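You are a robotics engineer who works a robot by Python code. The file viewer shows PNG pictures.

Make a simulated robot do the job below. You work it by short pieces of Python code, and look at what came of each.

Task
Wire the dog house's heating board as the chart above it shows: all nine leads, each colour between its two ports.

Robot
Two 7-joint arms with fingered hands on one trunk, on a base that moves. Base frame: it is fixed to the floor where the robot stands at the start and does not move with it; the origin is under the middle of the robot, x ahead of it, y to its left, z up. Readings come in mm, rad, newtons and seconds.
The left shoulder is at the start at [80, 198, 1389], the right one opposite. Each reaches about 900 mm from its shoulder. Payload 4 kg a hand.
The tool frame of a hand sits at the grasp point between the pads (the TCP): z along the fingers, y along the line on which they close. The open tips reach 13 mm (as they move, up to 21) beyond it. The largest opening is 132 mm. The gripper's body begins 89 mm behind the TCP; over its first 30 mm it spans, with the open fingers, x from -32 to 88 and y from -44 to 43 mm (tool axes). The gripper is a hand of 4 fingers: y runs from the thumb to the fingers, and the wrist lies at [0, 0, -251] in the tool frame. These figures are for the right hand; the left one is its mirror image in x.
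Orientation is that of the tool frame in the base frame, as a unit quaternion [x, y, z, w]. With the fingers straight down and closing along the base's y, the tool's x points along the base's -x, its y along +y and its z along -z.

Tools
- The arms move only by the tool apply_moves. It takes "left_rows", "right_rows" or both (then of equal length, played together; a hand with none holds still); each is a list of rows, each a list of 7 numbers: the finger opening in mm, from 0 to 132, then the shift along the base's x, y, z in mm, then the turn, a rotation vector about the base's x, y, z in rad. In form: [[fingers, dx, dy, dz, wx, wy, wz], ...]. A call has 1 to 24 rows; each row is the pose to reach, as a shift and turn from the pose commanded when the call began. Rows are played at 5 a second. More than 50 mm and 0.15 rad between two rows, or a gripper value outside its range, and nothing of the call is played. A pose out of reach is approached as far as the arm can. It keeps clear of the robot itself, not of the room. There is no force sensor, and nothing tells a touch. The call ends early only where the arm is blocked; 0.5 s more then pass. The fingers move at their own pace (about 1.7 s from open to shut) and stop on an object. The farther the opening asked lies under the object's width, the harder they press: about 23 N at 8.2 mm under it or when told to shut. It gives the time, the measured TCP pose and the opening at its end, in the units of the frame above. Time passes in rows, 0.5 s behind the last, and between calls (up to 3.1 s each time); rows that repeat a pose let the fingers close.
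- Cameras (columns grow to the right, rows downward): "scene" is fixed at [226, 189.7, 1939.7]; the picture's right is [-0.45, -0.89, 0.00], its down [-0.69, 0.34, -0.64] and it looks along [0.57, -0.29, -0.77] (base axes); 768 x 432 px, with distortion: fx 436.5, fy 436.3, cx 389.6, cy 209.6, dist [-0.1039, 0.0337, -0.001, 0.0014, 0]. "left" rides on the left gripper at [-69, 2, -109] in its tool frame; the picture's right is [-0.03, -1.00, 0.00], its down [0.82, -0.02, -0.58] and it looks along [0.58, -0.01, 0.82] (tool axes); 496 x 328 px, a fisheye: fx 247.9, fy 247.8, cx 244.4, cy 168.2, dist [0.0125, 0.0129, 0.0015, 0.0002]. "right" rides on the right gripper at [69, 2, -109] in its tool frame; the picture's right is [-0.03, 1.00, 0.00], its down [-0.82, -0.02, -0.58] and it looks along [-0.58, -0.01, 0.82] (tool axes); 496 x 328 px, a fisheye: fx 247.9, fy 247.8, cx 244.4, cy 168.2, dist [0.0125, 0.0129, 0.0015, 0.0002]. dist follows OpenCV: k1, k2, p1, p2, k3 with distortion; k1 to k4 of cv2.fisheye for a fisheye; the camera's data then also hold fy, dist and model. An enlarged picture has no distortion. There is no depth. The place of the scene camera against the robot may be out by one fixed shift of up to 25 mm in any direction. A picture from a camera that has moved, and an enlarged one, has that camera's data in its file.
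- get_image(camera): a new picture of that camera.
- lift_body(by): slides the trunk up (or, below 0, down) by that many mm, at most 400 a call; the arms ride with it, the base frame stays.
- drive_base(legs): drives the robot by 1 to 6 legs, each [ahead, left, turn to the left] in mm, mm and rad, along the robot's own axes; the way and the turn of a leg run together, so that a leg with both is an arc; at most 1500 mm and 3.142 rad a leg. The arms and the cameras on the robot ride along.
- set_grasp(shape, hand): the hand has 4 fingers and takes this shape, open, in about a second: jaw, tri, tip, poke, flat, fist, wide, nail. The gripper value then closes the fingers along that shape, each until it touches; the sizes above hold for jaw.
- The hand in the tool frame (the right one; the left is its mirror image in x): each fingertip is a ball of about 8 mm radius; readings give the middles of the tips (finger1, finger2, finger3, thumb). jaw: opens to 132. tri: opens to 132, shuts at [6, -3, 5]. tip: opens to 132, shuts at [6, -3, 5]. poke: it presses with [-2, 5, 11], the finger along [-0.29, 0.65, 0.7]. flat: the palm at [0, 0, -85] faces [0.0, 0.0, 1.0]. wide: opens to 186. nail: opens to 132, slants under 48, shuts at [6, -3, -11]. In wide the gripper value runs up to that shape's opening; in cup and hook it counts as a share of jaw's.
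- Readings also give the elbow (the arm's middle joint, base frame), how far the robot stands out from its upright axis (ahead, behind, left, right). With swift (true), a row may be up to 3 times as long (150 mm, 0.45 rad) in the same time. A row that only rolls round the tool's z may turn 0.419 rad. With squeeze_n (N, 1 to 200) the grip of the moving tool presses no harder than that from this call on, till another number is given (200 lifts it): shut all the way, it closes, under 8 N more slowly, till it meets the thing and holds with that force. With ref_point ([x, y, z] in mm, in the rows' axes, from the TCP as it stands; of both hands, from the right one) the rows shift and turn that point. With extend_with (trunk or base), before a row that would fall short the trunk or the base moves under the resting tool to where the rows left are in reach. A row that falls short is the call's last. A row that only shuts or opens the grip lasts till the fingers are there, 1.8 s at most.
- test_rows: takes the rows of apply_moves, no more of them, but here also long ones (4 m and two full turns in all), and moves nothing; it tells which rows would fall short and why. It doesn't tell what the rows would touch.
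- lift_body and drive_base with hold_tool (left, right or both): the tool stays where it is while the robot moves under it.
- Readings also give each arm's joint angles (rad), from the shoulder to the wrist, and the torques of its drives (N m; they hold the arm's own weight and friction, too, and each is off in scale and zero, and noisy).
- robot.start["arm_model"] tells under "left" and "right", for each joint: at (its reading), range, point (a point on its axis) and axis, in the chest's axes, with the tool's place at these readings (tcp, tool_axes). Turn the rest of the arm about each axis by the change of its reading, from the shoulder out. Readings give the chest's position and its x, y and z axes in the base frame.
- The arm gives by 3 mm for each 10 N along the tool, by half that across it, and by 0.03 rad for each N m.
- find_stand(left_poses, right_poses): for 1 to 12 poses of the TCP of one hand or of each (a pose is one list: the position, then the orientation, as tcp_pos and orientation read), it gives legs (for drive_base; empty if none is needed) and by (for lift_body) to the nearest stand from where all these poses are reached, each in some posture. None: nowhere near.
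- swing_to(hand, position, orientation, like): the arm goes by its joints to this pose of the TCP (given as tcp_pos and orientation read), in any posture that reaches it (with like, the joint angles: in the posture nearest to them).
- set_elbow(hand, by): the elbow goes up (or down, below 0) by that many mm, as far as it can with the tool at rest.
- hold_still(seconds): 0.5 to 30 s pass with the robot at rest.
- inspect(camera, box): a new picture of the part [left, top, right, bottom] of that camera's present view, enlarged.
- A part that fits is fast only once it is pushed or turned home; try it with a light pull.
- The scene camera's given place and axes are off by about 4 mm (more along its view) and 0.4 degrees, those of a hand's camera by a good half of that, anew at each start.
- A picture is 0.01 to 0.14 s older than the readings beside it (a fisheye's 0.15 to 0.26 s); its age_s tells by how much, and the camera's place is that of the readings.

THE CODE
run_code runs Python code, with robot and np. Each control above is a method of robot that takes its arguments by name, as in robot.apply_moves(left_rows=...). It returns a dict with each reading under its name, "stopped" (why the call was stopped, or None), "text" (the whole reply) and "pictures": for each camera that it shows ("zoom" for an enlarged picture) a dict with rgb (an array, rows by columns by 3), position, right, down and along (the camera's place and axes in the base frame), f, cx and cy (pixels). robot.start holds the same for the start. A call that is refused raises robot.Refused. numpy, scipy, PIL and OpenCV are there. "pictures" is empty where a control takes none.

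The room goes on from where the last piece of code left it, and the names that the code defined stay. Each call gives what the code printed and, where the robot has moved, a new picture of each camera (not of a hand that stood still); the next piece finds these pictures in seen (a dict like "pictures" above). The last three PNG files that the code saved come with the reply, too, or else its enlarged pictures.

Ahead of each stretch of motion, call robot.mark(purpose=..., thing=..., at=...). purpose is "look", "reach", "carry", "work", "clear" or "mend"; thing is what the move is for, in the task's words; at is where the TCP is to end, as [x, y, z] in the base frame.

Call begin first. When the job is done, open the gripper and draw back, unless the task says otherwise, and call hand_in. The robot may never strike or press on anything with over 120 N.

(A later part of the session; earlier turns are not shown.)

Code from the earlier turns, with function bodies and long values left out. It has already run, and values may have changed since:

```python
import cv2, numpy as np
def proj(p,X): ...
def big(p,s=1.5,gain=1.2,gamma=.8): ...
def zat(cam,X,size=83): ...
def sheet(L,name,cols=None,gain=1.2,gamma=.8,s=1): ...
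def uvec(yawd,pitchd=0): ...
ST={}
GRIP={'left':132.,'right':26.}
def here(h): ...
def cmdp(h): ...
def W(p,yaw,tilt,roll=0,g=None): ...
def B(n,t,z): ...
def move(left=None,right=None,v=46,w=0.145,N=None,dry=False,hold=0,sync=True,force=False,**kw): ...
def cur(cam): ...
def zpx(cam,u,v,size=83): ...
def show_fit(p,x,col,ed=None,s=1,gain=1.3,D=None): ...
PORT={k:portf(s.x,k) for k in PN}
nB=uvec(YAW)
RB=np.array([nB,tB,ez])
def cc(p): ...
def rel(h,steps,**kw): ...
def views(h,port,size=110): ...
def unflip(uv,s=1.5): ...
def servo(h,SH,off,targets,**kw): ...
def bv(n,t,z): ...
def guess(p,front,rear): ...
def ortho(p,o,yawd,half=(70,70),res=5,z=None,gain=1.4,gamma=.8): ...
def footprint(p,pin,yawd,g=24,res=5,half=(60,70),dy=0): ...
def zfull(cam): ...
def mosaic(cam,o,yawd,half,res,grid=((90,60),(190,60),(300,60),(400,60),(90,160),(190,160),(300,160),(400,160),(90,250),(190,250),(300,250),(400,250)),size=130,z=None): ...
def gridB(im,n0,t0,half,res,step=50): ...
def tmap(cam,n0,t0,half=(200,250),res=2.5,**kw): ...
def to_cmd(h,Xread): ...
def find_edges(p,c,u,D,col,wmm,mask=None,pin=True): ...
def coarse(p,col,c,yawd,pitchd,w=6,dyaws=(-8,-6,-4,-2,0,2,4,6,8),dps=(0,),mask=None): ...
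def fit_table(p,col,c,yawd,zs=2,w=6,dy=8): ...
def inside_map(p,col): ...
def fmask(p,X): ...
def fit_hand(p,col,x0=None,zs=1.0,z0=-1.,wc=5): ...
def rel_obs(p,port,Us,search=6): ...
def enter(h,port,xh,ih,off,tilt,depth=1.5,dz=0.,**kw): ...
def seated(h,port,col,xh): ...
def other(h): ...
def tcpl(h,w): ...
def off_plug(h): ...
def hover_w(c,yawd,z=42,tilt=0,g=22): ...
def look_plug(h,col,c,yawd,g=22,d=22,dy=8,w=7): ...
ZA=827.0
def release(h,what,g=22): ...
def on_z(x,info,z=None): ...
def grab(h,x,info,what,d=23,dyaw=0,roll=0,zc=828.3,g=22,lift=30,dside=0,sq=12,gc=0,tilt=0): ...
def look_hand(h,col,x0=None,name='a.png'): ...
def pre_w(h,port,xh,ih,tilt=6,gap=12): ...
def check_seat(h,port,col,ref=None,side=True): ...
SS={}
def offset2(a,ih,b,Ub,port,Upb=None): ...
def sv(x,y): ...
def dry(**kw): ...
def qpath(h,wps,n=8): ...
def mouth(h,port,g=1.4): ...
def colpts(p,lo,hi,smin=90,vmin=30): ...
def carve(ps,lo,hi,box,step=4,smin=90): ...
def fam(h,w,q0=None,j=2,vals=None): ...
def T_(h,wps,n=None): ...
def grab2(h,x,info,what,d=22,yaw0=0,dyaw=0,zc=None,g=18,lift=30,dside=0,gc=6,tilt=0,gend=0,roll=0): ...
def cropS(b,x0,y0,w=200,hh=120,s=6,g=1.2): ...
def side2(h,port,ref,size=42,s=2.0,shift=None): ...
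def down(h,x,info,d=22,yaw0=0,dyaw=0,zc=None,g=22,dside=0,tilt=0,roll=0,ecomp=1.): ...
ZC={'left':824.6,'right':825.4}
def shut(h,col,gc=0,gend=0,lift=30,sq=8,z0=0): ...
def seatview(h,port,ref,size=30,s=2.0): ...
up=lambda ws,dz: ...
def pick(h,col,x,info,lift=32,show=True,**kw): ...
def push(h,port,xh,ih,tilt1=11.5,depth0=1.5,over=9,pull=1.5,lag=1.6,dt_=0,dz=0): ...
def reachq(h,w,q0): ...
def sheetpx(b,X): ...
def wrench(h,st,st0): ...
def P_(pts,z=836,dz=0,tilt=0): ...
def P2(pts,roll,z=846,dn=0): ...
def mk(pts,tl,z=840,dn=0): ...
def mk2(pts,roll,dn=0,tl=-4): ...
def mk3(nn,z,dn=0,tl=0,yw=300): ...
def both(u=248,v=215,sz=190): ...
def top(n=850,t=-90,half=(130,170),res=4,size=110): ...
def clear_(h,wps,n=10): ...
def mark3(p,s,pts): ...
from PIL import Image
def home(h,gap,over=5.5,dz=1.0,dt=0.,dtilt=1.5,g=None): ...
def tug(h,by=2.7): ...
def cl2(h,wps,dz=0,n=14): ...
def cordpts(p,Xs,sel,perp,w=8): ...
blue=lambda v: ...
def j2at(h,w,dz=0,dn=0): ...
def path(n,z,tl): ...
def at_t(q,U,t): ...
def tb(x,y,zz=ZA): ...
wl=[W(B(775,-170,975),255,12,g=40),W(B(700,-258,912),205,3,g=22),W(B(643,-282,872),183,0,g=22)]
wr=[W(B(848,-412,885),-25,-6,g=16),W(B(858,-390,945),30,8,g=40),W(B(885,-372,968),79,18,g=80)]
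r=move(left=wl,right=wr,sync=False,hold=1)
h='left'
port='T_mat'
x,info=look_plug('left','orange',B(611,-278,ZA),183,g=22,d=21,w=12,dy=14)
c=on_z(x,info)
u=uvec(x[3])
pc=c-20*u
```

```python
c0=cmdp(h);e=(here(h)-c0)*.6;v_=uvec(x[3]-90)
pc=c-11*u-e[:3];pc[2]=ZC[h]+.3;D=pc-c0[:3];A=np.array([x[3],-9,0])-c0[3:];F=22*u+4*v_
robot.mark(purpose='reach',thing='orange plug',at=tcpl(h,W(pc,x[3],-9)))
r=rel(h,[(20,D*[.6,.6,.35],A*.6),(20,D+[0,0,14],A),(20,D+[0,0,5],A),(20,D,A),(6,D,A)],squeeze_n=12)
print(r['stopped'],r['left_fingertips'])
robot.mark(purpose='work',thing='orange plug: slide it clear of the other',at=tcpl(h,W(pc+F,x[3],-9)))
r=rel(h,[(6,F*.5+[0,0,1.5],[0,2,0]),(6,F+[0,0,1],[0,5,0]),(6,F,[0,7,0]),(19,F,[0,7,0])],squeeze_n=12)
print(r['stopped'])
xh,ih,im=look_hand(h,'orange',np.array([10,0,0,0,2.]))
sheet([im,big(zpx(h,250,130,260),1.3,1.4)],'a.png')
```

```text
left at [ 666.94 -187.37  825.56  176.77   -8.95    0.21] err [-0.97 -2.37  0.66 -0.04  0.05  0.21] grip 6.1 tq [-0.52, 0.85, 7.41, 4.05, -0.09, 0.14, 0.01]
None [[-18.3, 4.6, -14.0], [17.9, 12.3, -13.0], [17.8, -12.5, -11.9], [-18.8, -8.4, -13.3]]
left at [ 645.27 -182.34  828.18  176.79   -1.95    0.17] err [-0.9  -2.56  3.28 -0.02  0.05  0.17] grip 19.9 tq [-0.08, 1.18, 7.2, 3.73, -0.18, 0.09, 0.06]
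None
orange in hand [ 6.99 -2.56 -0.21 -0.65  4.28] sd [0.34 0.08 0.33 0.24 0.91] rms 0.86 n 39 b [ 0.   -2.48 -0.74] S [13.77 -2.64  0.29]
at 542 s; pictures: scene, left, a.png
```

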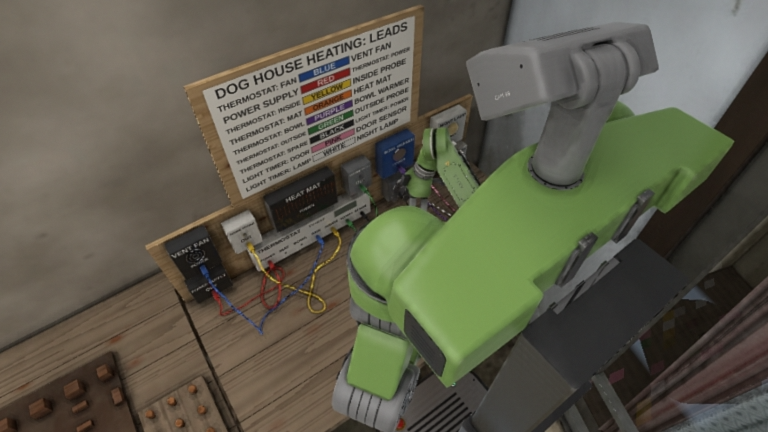

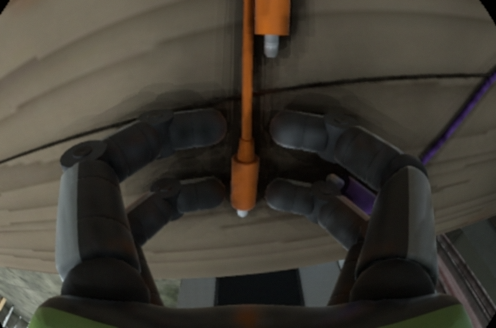

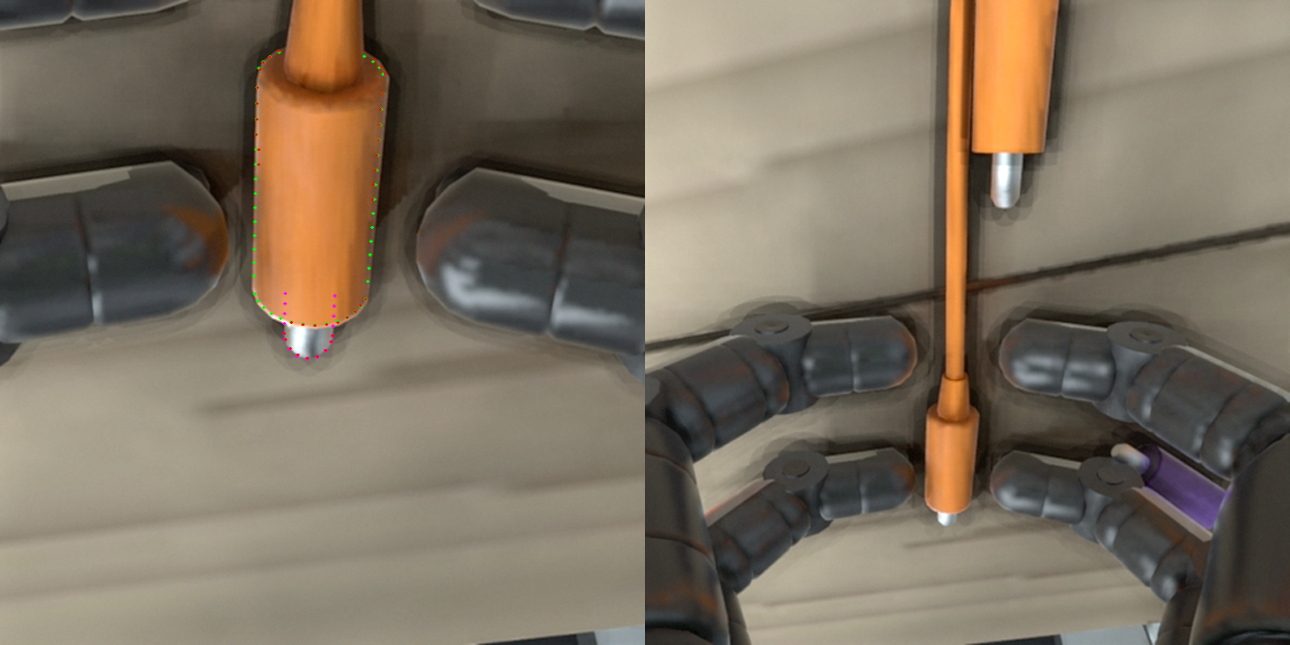

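```python
c0=cmdp(h);p=here(h);u=uvec(p[3]);v_=uvec(p[3]-90)
D=-14*u+2.6*v_+(p-c0)[:3]*[.2,.2,0];D[2]=825.8-c0[2];A=np.array([-.5,2,2.])
robot.mark(purpose='reach',thing='orange plug',at=tcpl(h,c0+np.r_[D,A]))
r=rel(h,[(16,D*[.1,.1,0]+1.5*v_+[0,0,8],A*.5),(16,D+[0,0,7],A),(16,D,A),(6,D,A),(6,D,A),(6,D+[0,0,8],A),(6,D+[0,0,18],A*[1,1,0])],squeeze_n=12)
print(r['stopped'],r['left_fingertips'])
xh,ih,im=look_hand(h,'orange',np.array([21,0,0,0,0.]))
sheet([im,big(zpx(h,250,130,260),1.3,1.4)],'a.png')
```

```text
left at [ 658.72 -178.79  841.96  176.22   -0.12    0.11] err [-1.39 -0.31 -1.84 -0.09 -0.12  0.11] grip 4.9 tq [-0.62, 3.13, 9.63, 5.78, -0.08, 0.13, 0.03]
None [[-17.9, 9.7, -11.1], [18.3, 13.0, -10.1], [17.9, -12.2, -10.1], [-18.8, -8.1, -11.2]]
orange in hand [13.93 -1.85 -1.36 -0.9  -1.01] sd [0.42 0.07 0.37 0.21 0.83] rms 0.38 n 35 b [ 0.   -1.63 -1.11] S [20.72 -1.95 -1.48]
at 546 s; pictures: scene, left, a.png
```

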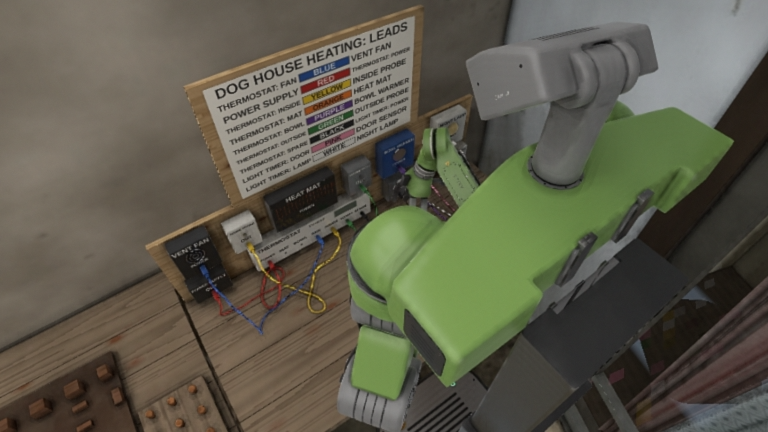

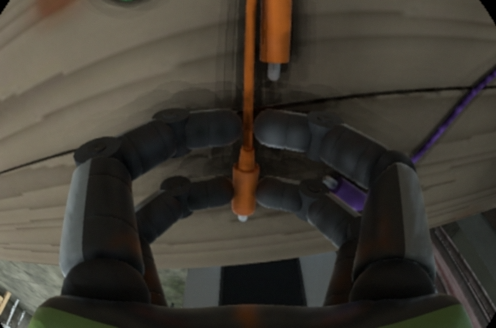

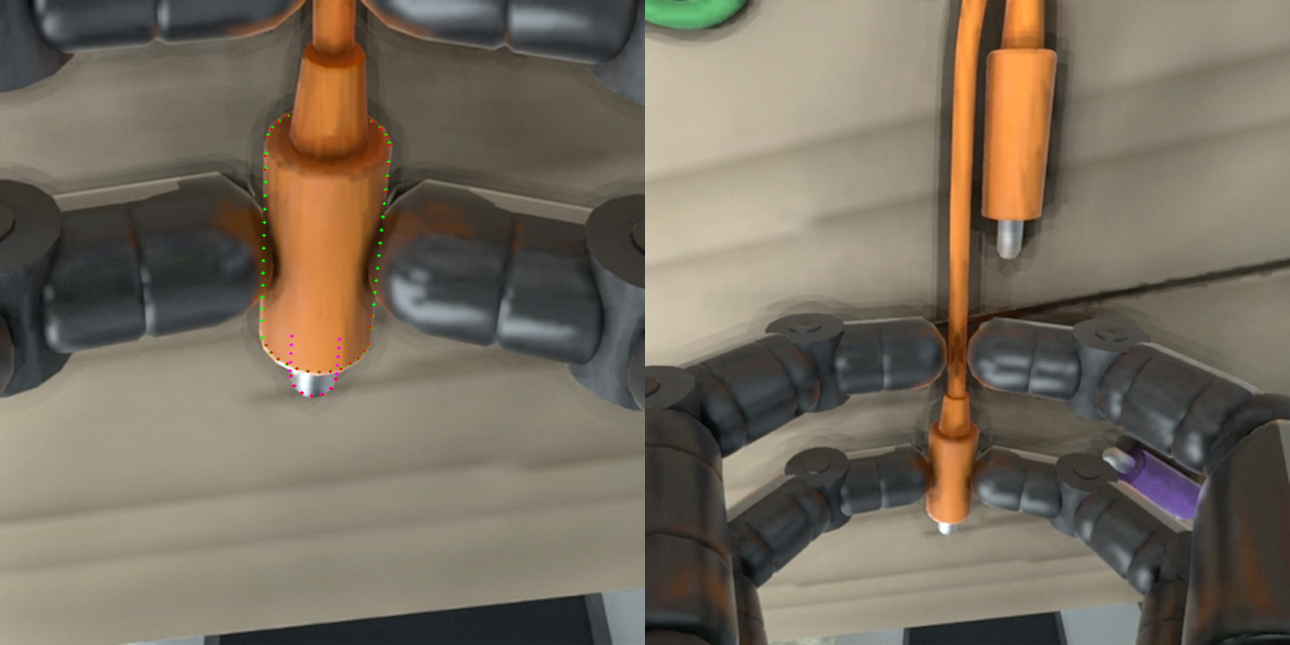

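```python
ih['S']=np.array([22.,-1.,-3.])
pw=pre_w(h,port,xh,ih,tilt=5,gap=12);print(pw,RB@pw[:3])
w1=[W(B(650,-262,885),195,0,g=2),W(B(725,-195,905),262,0,g=2)]
w2=[W(B(800,-125,915),305,1,g=2),W(B(890,-58,905),358,4,g=2),W(B(945,-41,880),369,5,g=2),(pw,2.)]
print(T_(h,w1+w2));print(T_(h,up(w1+w2,15)));cl2(h,w1+w2,0,14)
```

```text
[969.78 114.84 866.94 369.9    5.     0.  ] [975.81 -38.22 866.94]
every row is in reach
every row is in reach
[ 644. -266.  880.] d391 j2 -0.68 j3 0.98 j4 1.43 j5 2.40 j6 2.14 j7 -1.44 e0 el[ 460.  -35. 1108.]
[ 662. -253.  890.] d383 j2 -0.69 j3 0.99 j4 1.46 j5 2.37 j6 2.19 j7 -1.30 e0 el[ 458.  -36. 1109.]
[ 677. -239.  896.] d378 j2 -0.69 j3 0.98 j4 1.48 j5 2.35 j6 2.23 j7 -1.15 e0 el[ 456.  -37. 1108.]
[ 692. -226.  899.] d375 j2 -0.68 j3 0.97 j4 1.51 j5 2.33 j6 2.25 j7 -0.99 e0 el[ 455.  -38. 1107.]
[ 707. -211.  902.] d374 j2 -0.67 j3 0.95 j4 1.53 j5 2.32 j6 2.28 j7 -0.83 e0 el[ 455.  -40. 1105.]
[ 725. -195.  905.] d374 j2 -0.65 j3 0.94 j4 1.53 j5 2.30 j6 2.30 j7 -0.68 e0 el[ 457.  -43. 1104.]
[ 748. -173.  909.] d378 j2 -0.61 j3 0.93 j4 1.53 j5 2.28 j6 2.33 j7 -0.55 e0 el[ 465.  -48. 1102.]
[ 775. -148.  913.] d385 j2 -0.56 j3 0.91 j4 1.51 j5 2.27 j6 2.36 j7 -0.42 e0 el[ 477.  -52. 1101.]
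[ 801. -125.  915.] d396 j2 -0.49 j3 0.88 j4 1.48 j5 2.27 j6 2.37 j7 -0.26 e0 el[ 493.  -55. 1099.]
[ 822. -106.  914.] d407 j2 -0.42 j3 0.83 j4 1.47 j5 2.28 j6 2.37 j7 -0.06 e0 el[ 506.  -55. 1096.]
[841. -89. 912.] d418 j2 -0.35 j3 0.78 j4 1.46 j5 2.29 j6 2.34 j7 0.16 e0 el[ 518.  -54. 1092.]
[866. -72. 909.] d434 j2 -0.27 j3 0.71 j4 1.43 j5 2.32 j6 2.30 j7 0.40 e0 el[ 535.  -53. 1090.]
[906. -51. 899.] d468 j2 -0.12 j3 0.61 j4 1.35 j5 2.37 j6 2.20 j7 0.67 e0 el[ 566.  -51. 1090.]
[976. -38. 867.] d542 j2 0.19 j3 0.41 j4 1.09 j5 2.50 j6 1.95 j7 0.92 e0 el[ 630.  -47. 1105.]
at 546 s; pictures: scene
```

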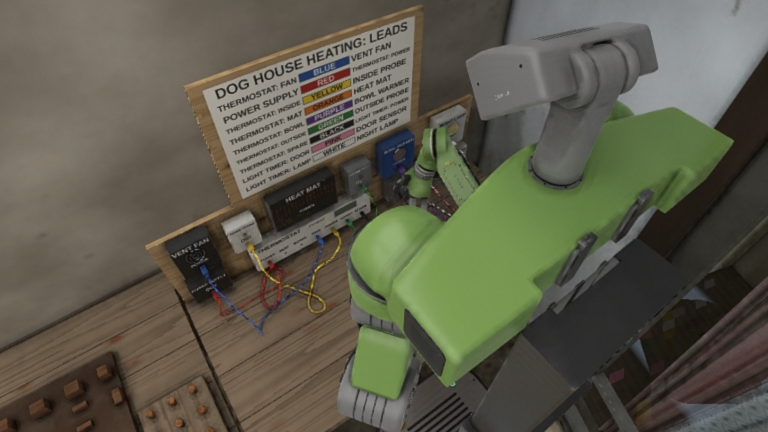

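```python
w1=[W(B(660,-266,874),200,0,g=2),W(B(738,-200,895),265,0,g=2),W(B(800,-128,912),305,1,g=2)]
print(T_(h,w1),T_(h,up(w1,15)));cl2(h,w1,0,6)
robot.mark(purpose='carry',thing='orange plug to the thermostat MAT port',at=tcpl(h,pw))
r=rel(h,[(2,[0,0,2]),(2,[0,0,10])],squeeze_n=30);print(r[h+'_fingertips'])
r=move(left=w1,sync=False);print(r['stopped'])
xh,ih,im=look_hand(h,'orange',xh)
sheet([im,big(robot.get_image(camera='right')['pictures']['right'],2,1.5)[::-1,::-1]],'a.png')
```

```text
every row is in reach every row is in reach
[ 657. -268.  872.] d401 j2 -0.64 j3 0.95 j4 1.41 j5 2.41 j6 2.13 j7 -1.33 e0 el[ 464.  -41. 1104.]
[ 684. -251.  882.] d396 j2 -0.63 j3 0.94 j4 1.43 j5 2.38 j6 2.18 j7 -1.11 e0 el[ 465.  -44. 1104.]
[ 708. -229.  888.] d392 j2 -0.61 j3 0.92 j4 1.47 j5 2.35 j6 2.22 j7 -0.87 e0 el[ 465.  -45. 1102.]
[ 734. -204.  894.] d391 j2 -0.59 j3 0.91 j4 1.49 j5 2.33 j6 2.26 j7 -0.64 e0 el[ 467.  -48. 1100.]
[ 765. -170.  902.] d392 j2 -0.55 j3 0.90 j4 1.49 j5 2.30 j6 2.31 j7 -0.43 e0 el[ 476.  -52. 1099.]
[ 800. -128.  912.] d398 j2 -0.49 j3 0.88 j4 1.47 j5 2.28 j6 2.35 j7 -0.24 e0 el[ 492.  -55. 1098.]
left at [ 659.72 -177.59  853.76  176.22   -0.12    0.11] err [-0.39  0.89 -0.04 -0.09 -0.12  0.11] grip 0.4 tq [-0.93, 3.64, 9.26, 5.52, -0.12, 0.21, 0.0]
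[[-18.8, 6.8, -9.0], [18.3, 11.8, -11.1], [18.0, -12.0, -10.7], [-19.1, -7.3, -9.2]]
left n 17 at [808.81  -1.98 910.62 304.87   1.03  -0.24] err [-1.36 -0.65 -1.38 -0.13  0.03 -0.24] grip 0.3
None
orange in hand [14.27  0.85  1.17  0.73  4.84] sd [0.41 0.06 0.34 0.22 1.03] rms 0.55 n 34 b [ 0.    0.67 -0.04] S [21.05  0.94  1.74]
at 551 s; pictures: scene, left, a.png
```

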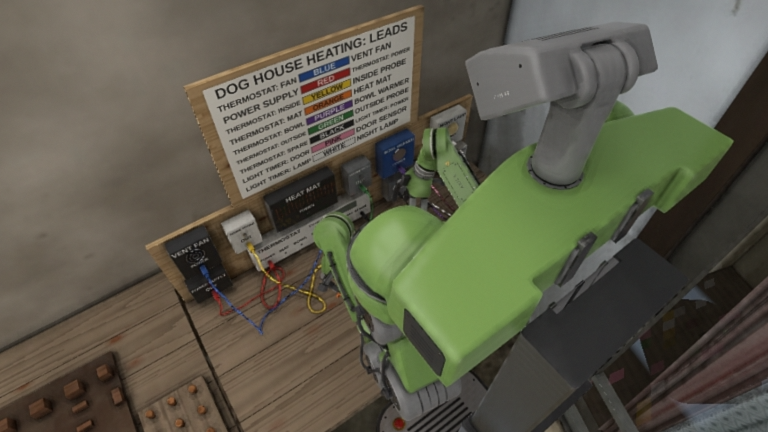

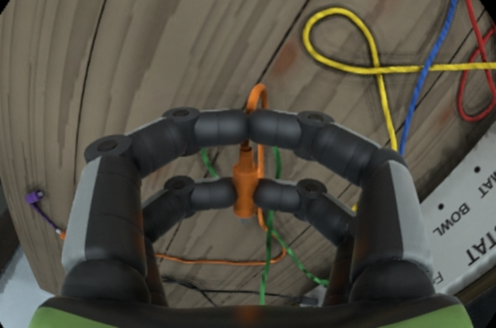

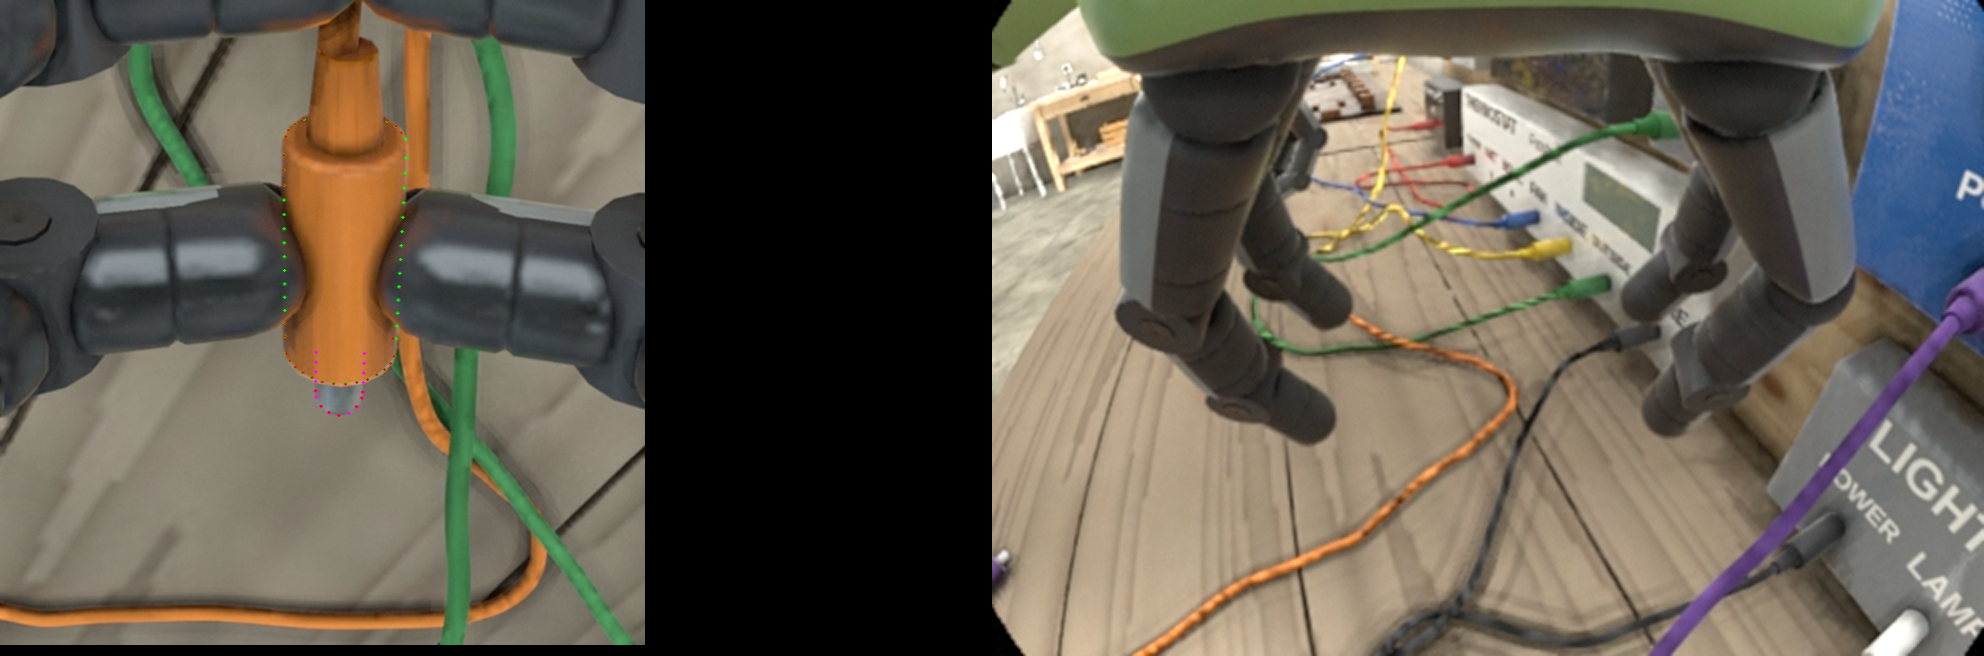

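```python
ih['S']=np.array([22.,.8,0.])
pw=pre_w(h,port,xh,ih,tilt=4,gap=12);print(pw,RB@pw[:3])
w2=[W(B(880,-62,905),352,3,g=2),W(B(945,-42,882),368,4,g=2),(pw,2.)]
print(T_(h,w2))
r=move(left=w2,sync=False,hold=1)
a,b=views(h,port);xh,ih=fit_hand(a,'orange',xh)
sheet([show_fit(ih['q'],xh,'orange',ih['eds'][0],1.5,1.4),big(b,1.5,1.2)[::-1,::-1]],'a.png')
```

```text
[970.19 113.72 864.33 368.26   4.     0.  ] [976.04 -39.39 864.33]
every row is in reach
left n 10 at [969.   113.02 864.83 368.37   4.02  -0.06] err [-1.19 -0.71  0.5   0.11  0.02 -0.06] grip 0.3
orange in hand [15.14 -0.23 -1.06  0.59  5.26] sd [0.31 0.07 0.27 0.2  0.81] rms 0.81 n 39 b [ 0.   -0.38 -2.46] S [21.92 -0.16 -0.44]
at 554 s; pictures: scene, left, a.png
```

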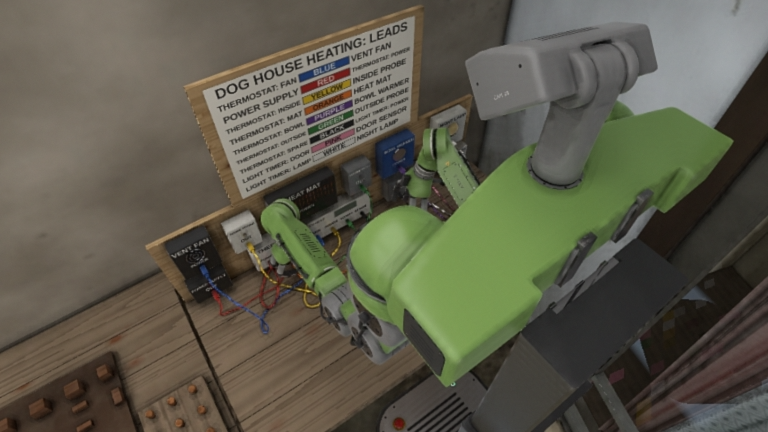

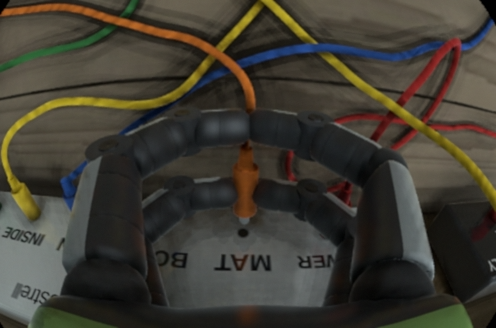

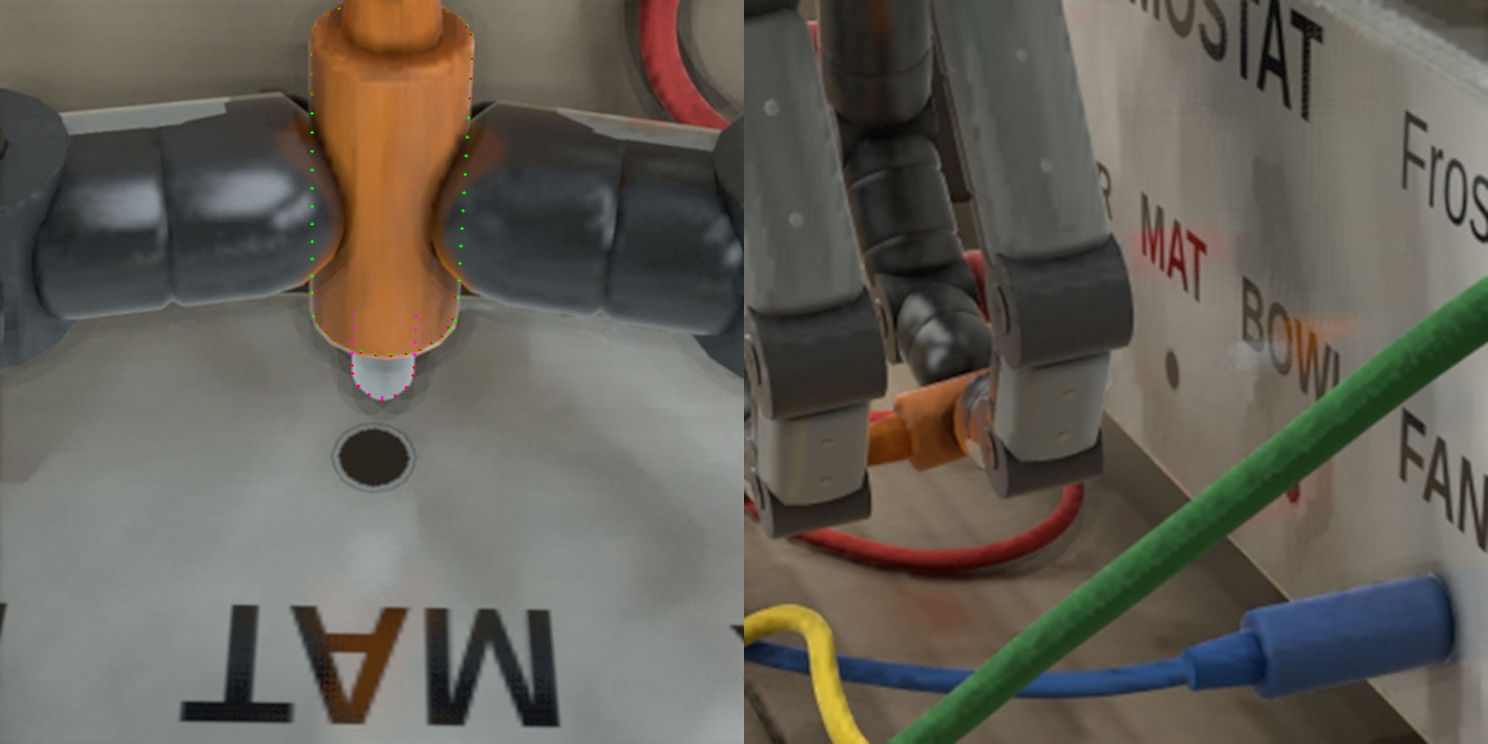

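```python
Image.fromarray(cropS(b,860,335,330,150,5,g=1.5)).save('a.png')
```

```text
at 554 s; pictures: a.png
```

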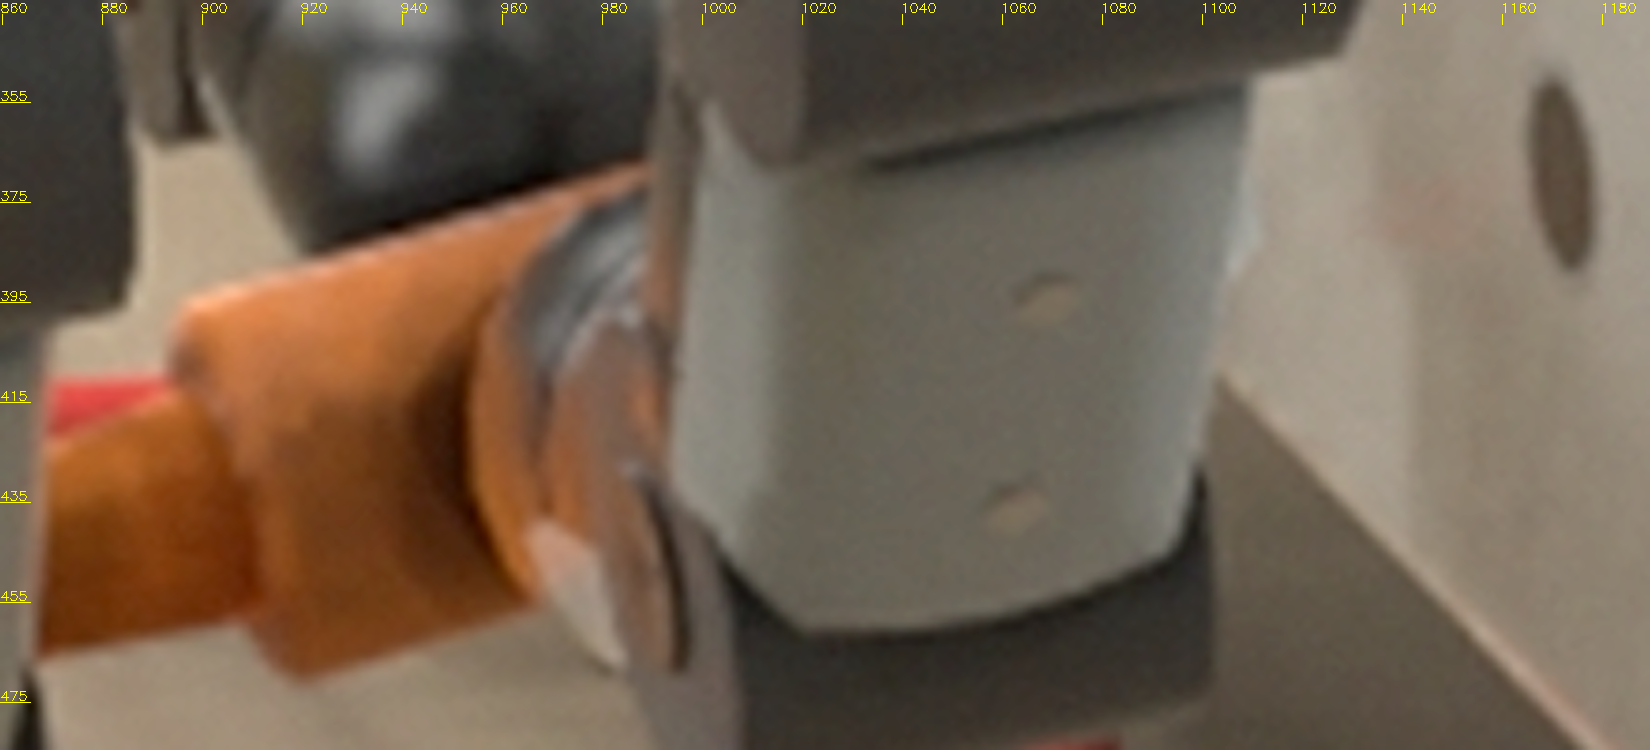

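```python
off=offset2(a,ih,b,sv(1096.5,378.5),port,sv(1172,369.5))
q=dict(cc(b));q['position']=q['position']+SS['sideshift']
tipB=RB@PORT[port]+off;tail=at_t(q,sv(908,433.5),tipB[1]);print(tipB,tail,np.degrees(np.arctan2(tipB[2]-tail[2],tipB[0]-tail[0])),np.linalg.norm(tipB-tail))
print(RB@here(h)[:3])
```

```text
own port r 3.22 e 0.020 cam shift [-0.75  1.98 -1.  ] mono [-14.11   0.56   0.56]
side port r 3.29 e 0.103 cam shift [-3.45  1.23 -0.18] two views [-13.67   0.56   0.14] [0.04, 0.04]
[996.32 -38.31 864.51] [962.37 -38.31 859.51] 8.367898716790426 34.32466095547937
[974.75 -39.9  864.83]
at 554 s; pictures: none, as the robot has not moved
```

```python
ih['S']=np.array([21.6,0,-1.8])
r=enter(h,port,xh,ih,off,4,depth=2.6,dz=0.5)
a,b=mouth(h,port)
```

```text
left at [982.92 115.42 863.6  368.37   3.9   -0.06] err [-3.44 -0.24 -1.09 -0.03 -0.1  -0.06] grip 0.3 tq [-0.92, 16.12, 12.4, 6.33, -0.13, -0.68, 0.08]
at 555 s; pictures: scene, left, a.png
```

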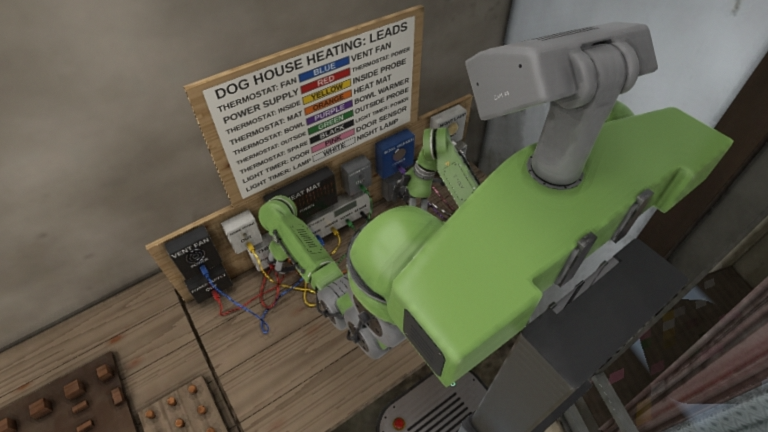

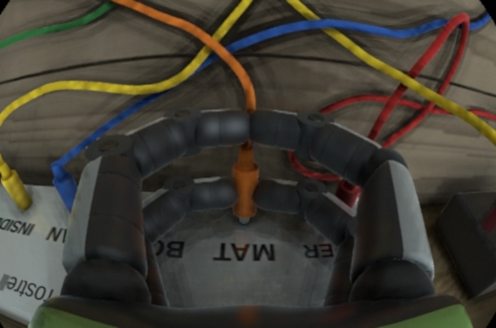

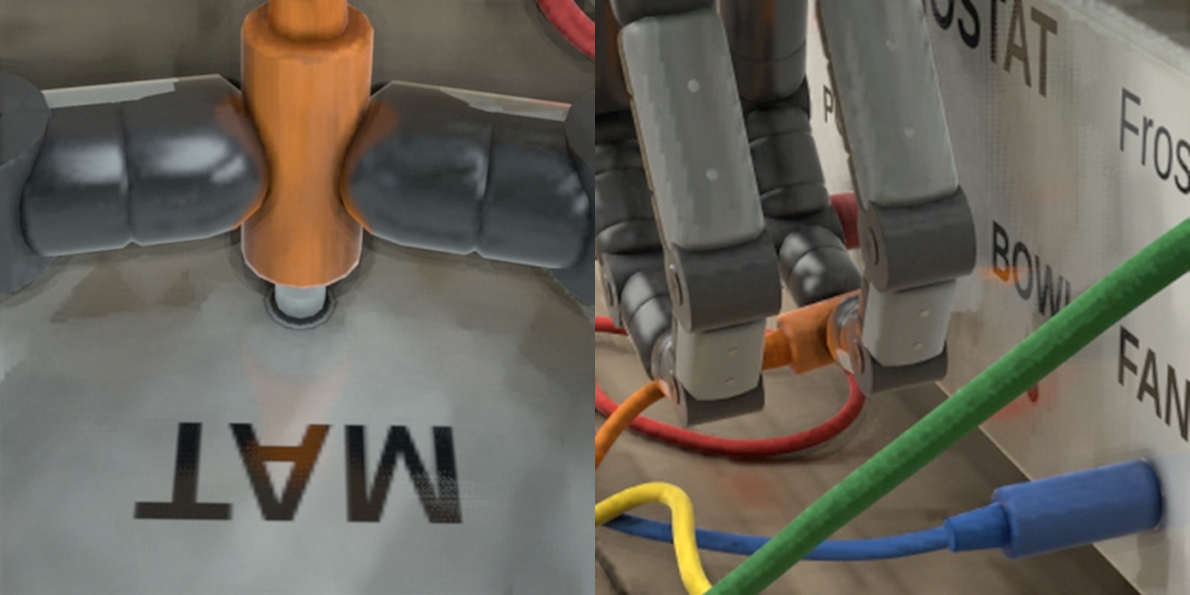

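```python
st0=dict(ST);p0=here(h);g=GRIP[h]
st=[(g,bv(.3,0,2)),(g,bv(.8,0,3.8)),(g,bv(3.5,0,4.3),[0,.4,0]),(g,bv(6.2,0,4.6),[0,.8,0]),(g,bv(8.6,0,4.9),[0,1.1,0]),(g,bv(10.2,0,5),[0,1.2,0]),(g,bv(10.2,0,5),[0,1.2,0])]
r=rel(h,st,squeeze_n=30)
print(RB@(here(h)-p0)[:3],wrench(h,ST,st0)[0])
a,b=mouth(h,port)
```

```text
left at [986.66 116.03 863.3  368.6    4.57  -0.34] err [-9.77 -1.23 -6.39  0.2  -0.63 -0.34] grip 0.3 tq [-1.27, 24.22, 19.15, 11.25, 0.4, -3.11, 0.06]
[ 3.79  0.02 -0.3 ] [15.39 -1.53  2.28]
at 556 s; pictures: scene, left, a.png
```

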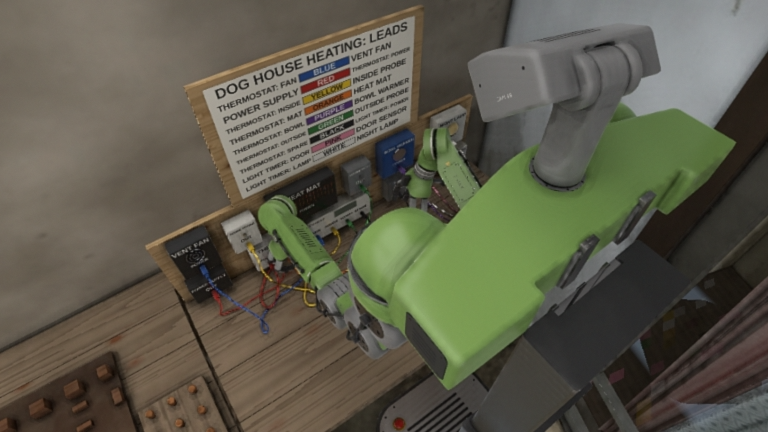

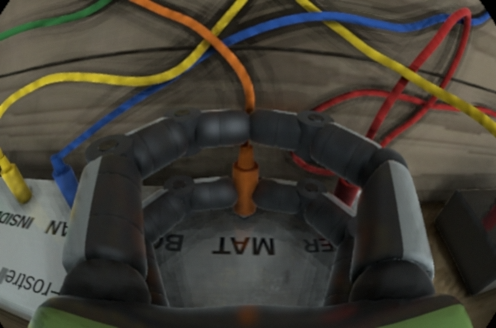

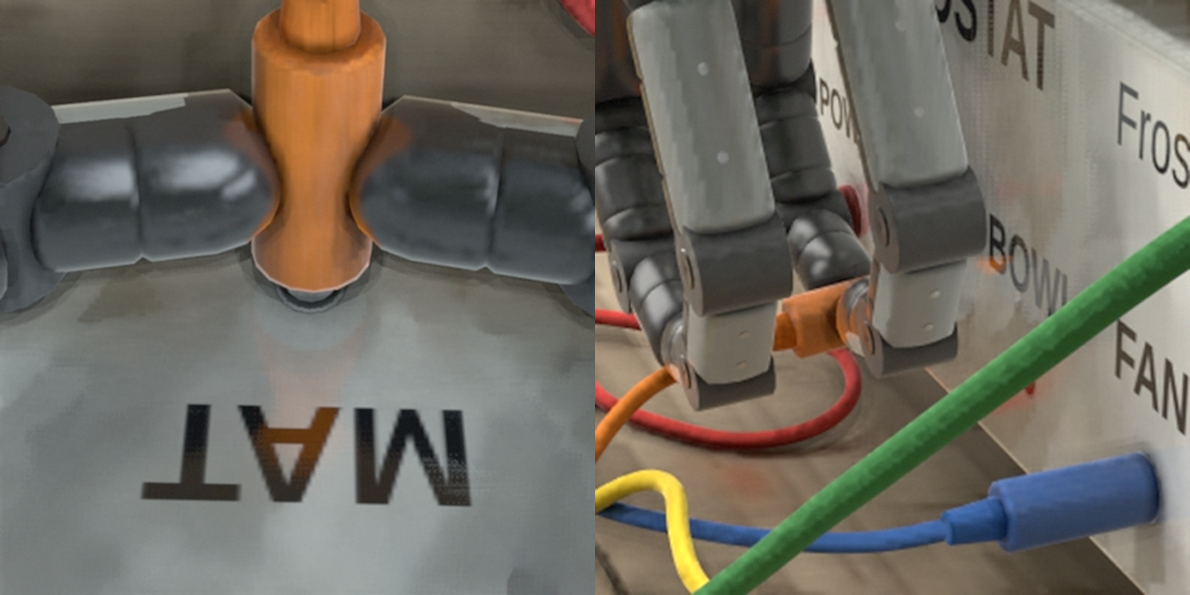

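```python
print(wrench(h,ST,st0))
cur('right');z=zat('right',PORT[port]+bv(-10,0,60),110)
Image.fromarray(big(z,2,1.5)[::-1,::-1]).save('a.png')
```

```text
(array([15.39, -1.53,  2.28]), array([ 0.63, -1.12,  0.1 ,  0.32,  0.06, -0.02,  0.01]))
at 556 s; pictures: a.png
```

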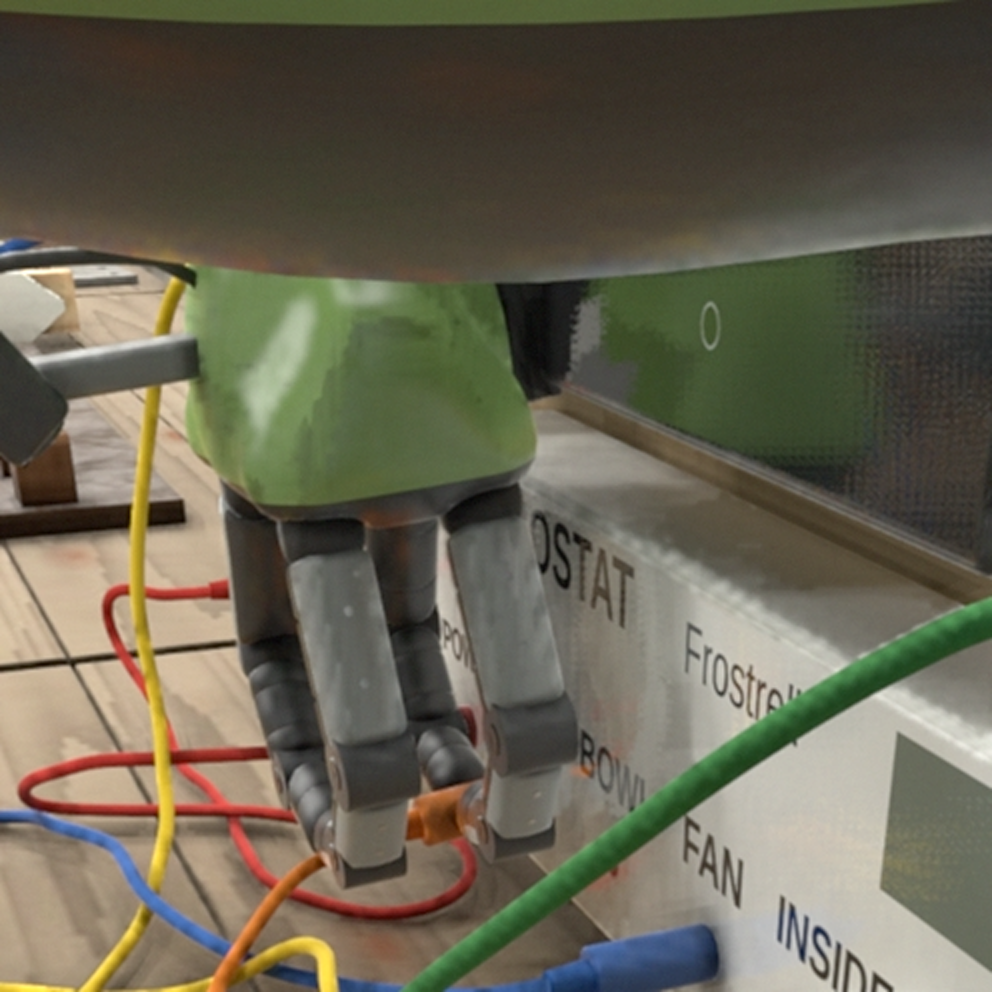

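```python
cur('right');b=zat('right',PORT[port]-25*nB,24);q=cc(b);I=big(b,2,1.5)
for dz in (6.25,0,-6.25):
    for dn in np.arange(-60,1,5.):
        u_=proj(q,PORT[port]+bv(dn,0,dz)-SS['sideshift']);cv2.circle(I,tuple(int(round(v*2+.5)) for v in u_),2,(0,255,255),-1)
Image.fromarray(I[::-1,::-1]).save('a.png')
```

```text
at 556 s; pictures: a.png
```

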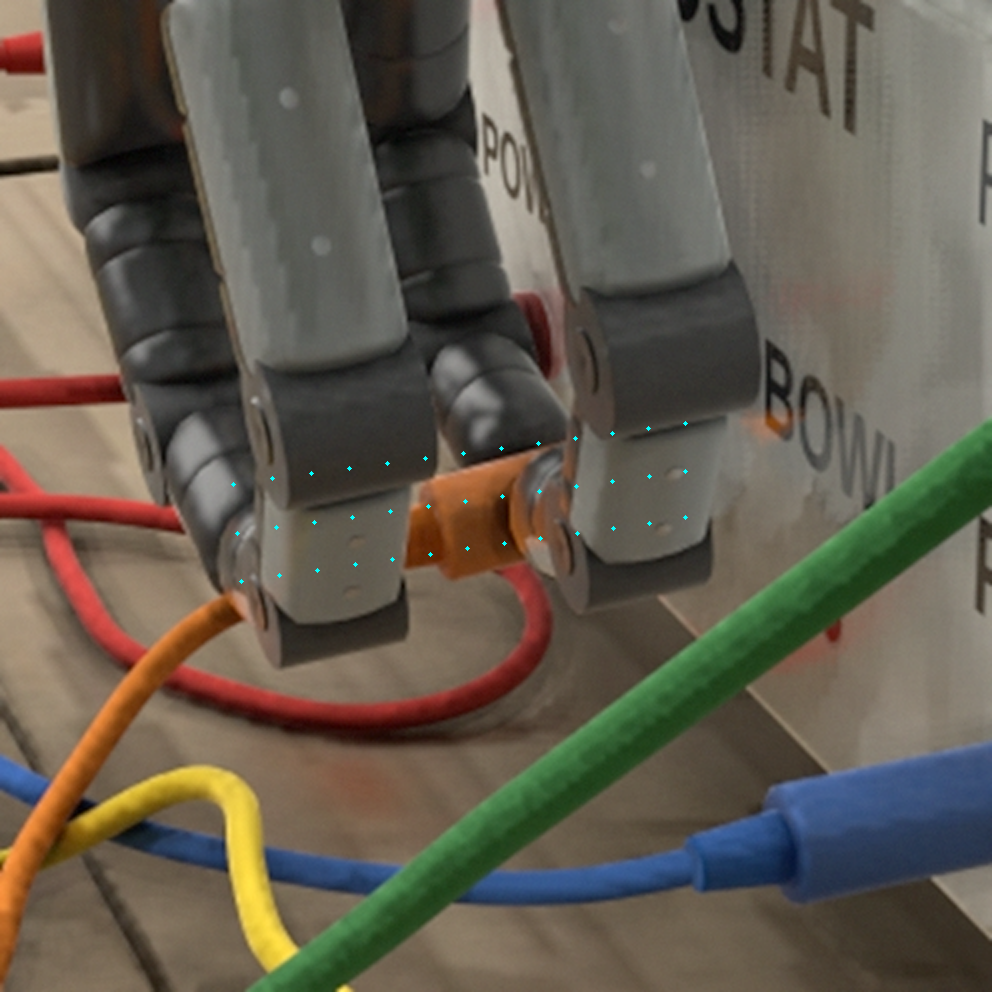

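```python
p0=here(h)
r=rel(h,[(g,bv(-1.5,0,1.5)),(g,bv(-1.5,0,3.2)),(g,bv(0,0,4)),(g,bv(0,0,4))],squeeze_n=30)
print(RB@(here(h)-p0)[:3],wrench(h,ST,st0)[0])
a,b=mouth(h,port)
```

```text
left at [991.44 116.63 865.9  368.59   4.23  -0.32] err [-5.   -0.63 -7.79  0.19 -0.97 -0.32] grip 0.3 tq [-0.56, 21.99, 17.16, 10.02, 0.05, -1.69, 0.07]
[ 4.81 -0.15  2.6 ] [ 5.44 -0.34  6.27]
at 557 s; pictures: scene, left, a.png
```

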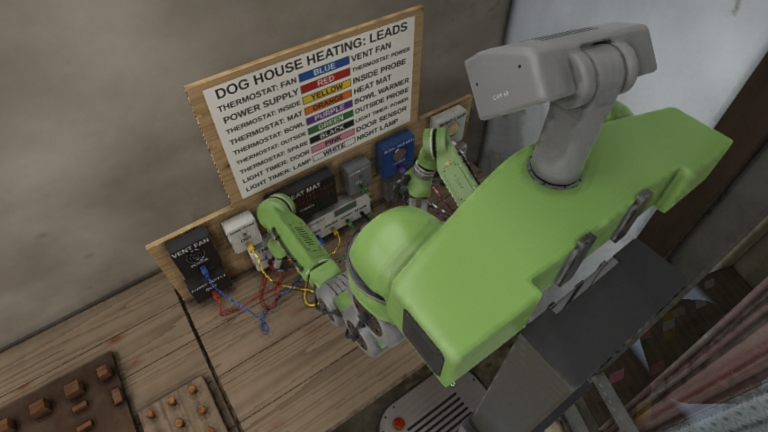

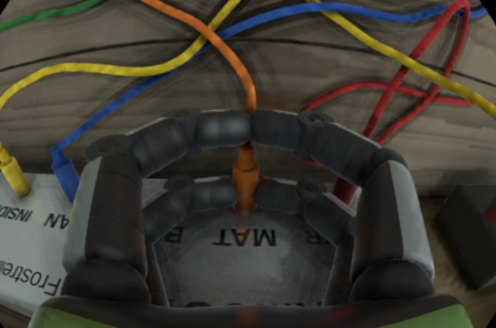

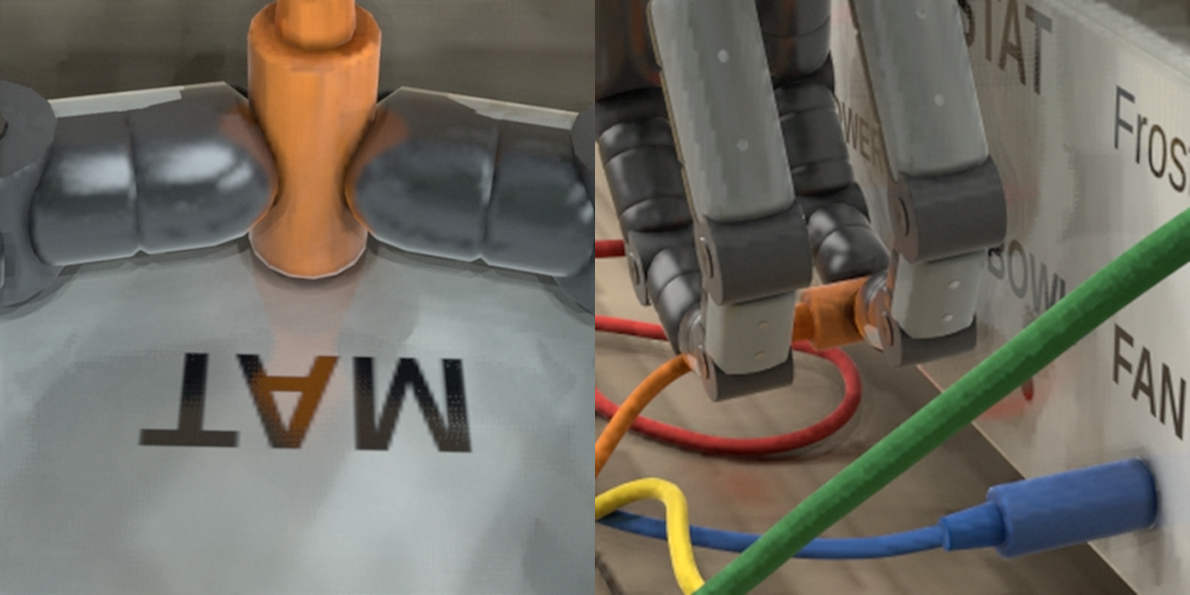

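```python
p1=here(h)
r=tug(h,4.0);print(RB@(here(h)-p1)[:3],wrench(h,ST,st0)[0])
a,b=mouth(h,port)
```

```text
left at [990.03 117.21 866.97 368.38   4.82  -0.12] err [ 2.51  1.36 -0.87 -0.02 -0.38 -0.12] grip 0.3 tq [-0.21, 10.74, 10.04, 4.95, -0.21, 0.68, 0.01]
[-1.3   0.79  1.08] [-8.83  0.24  1.26]
at 558 s; pictures: scene, a.png
```

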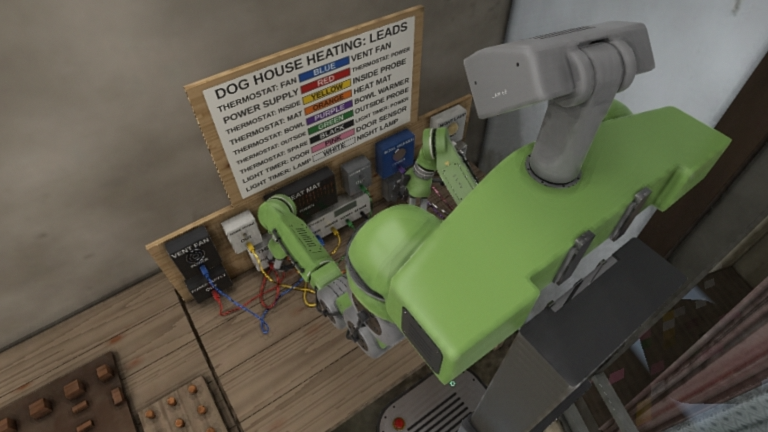

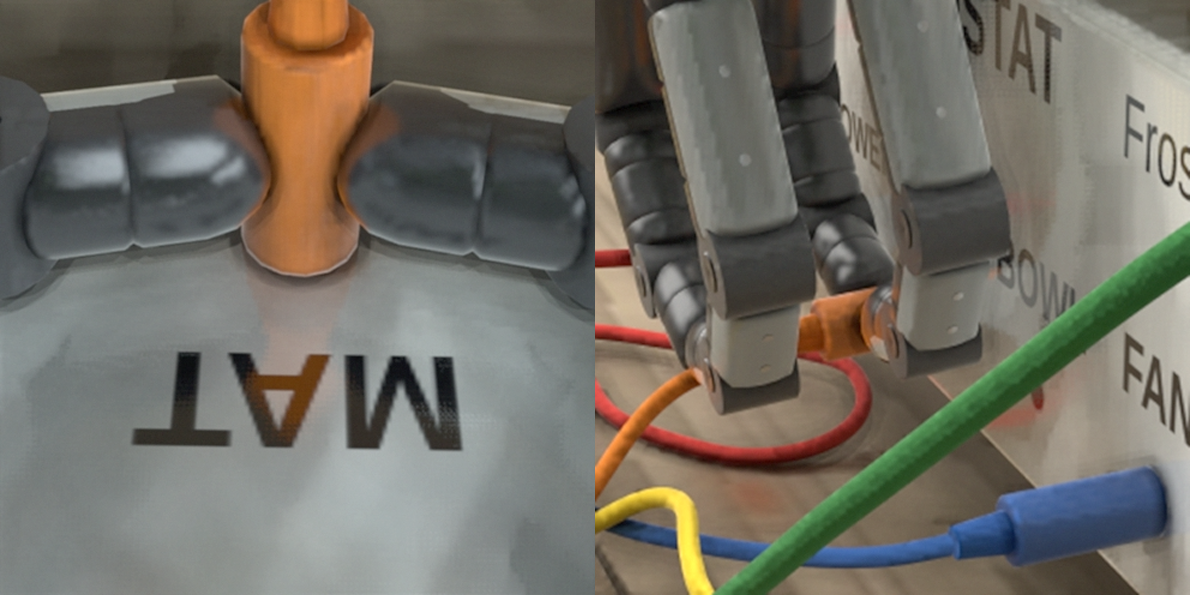

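```python
cur('right');pr=robot.get_image(camera='right')['pictures']['right']
z=zpx('right',430,50,130);q=cc(z)
sheet([big(pr,2,1.5)[::-1,::-1],big(z,1.6,1.6)[::-1,::-1]],'a.png')
```

```text
at 558 s; pictures: a.png
```

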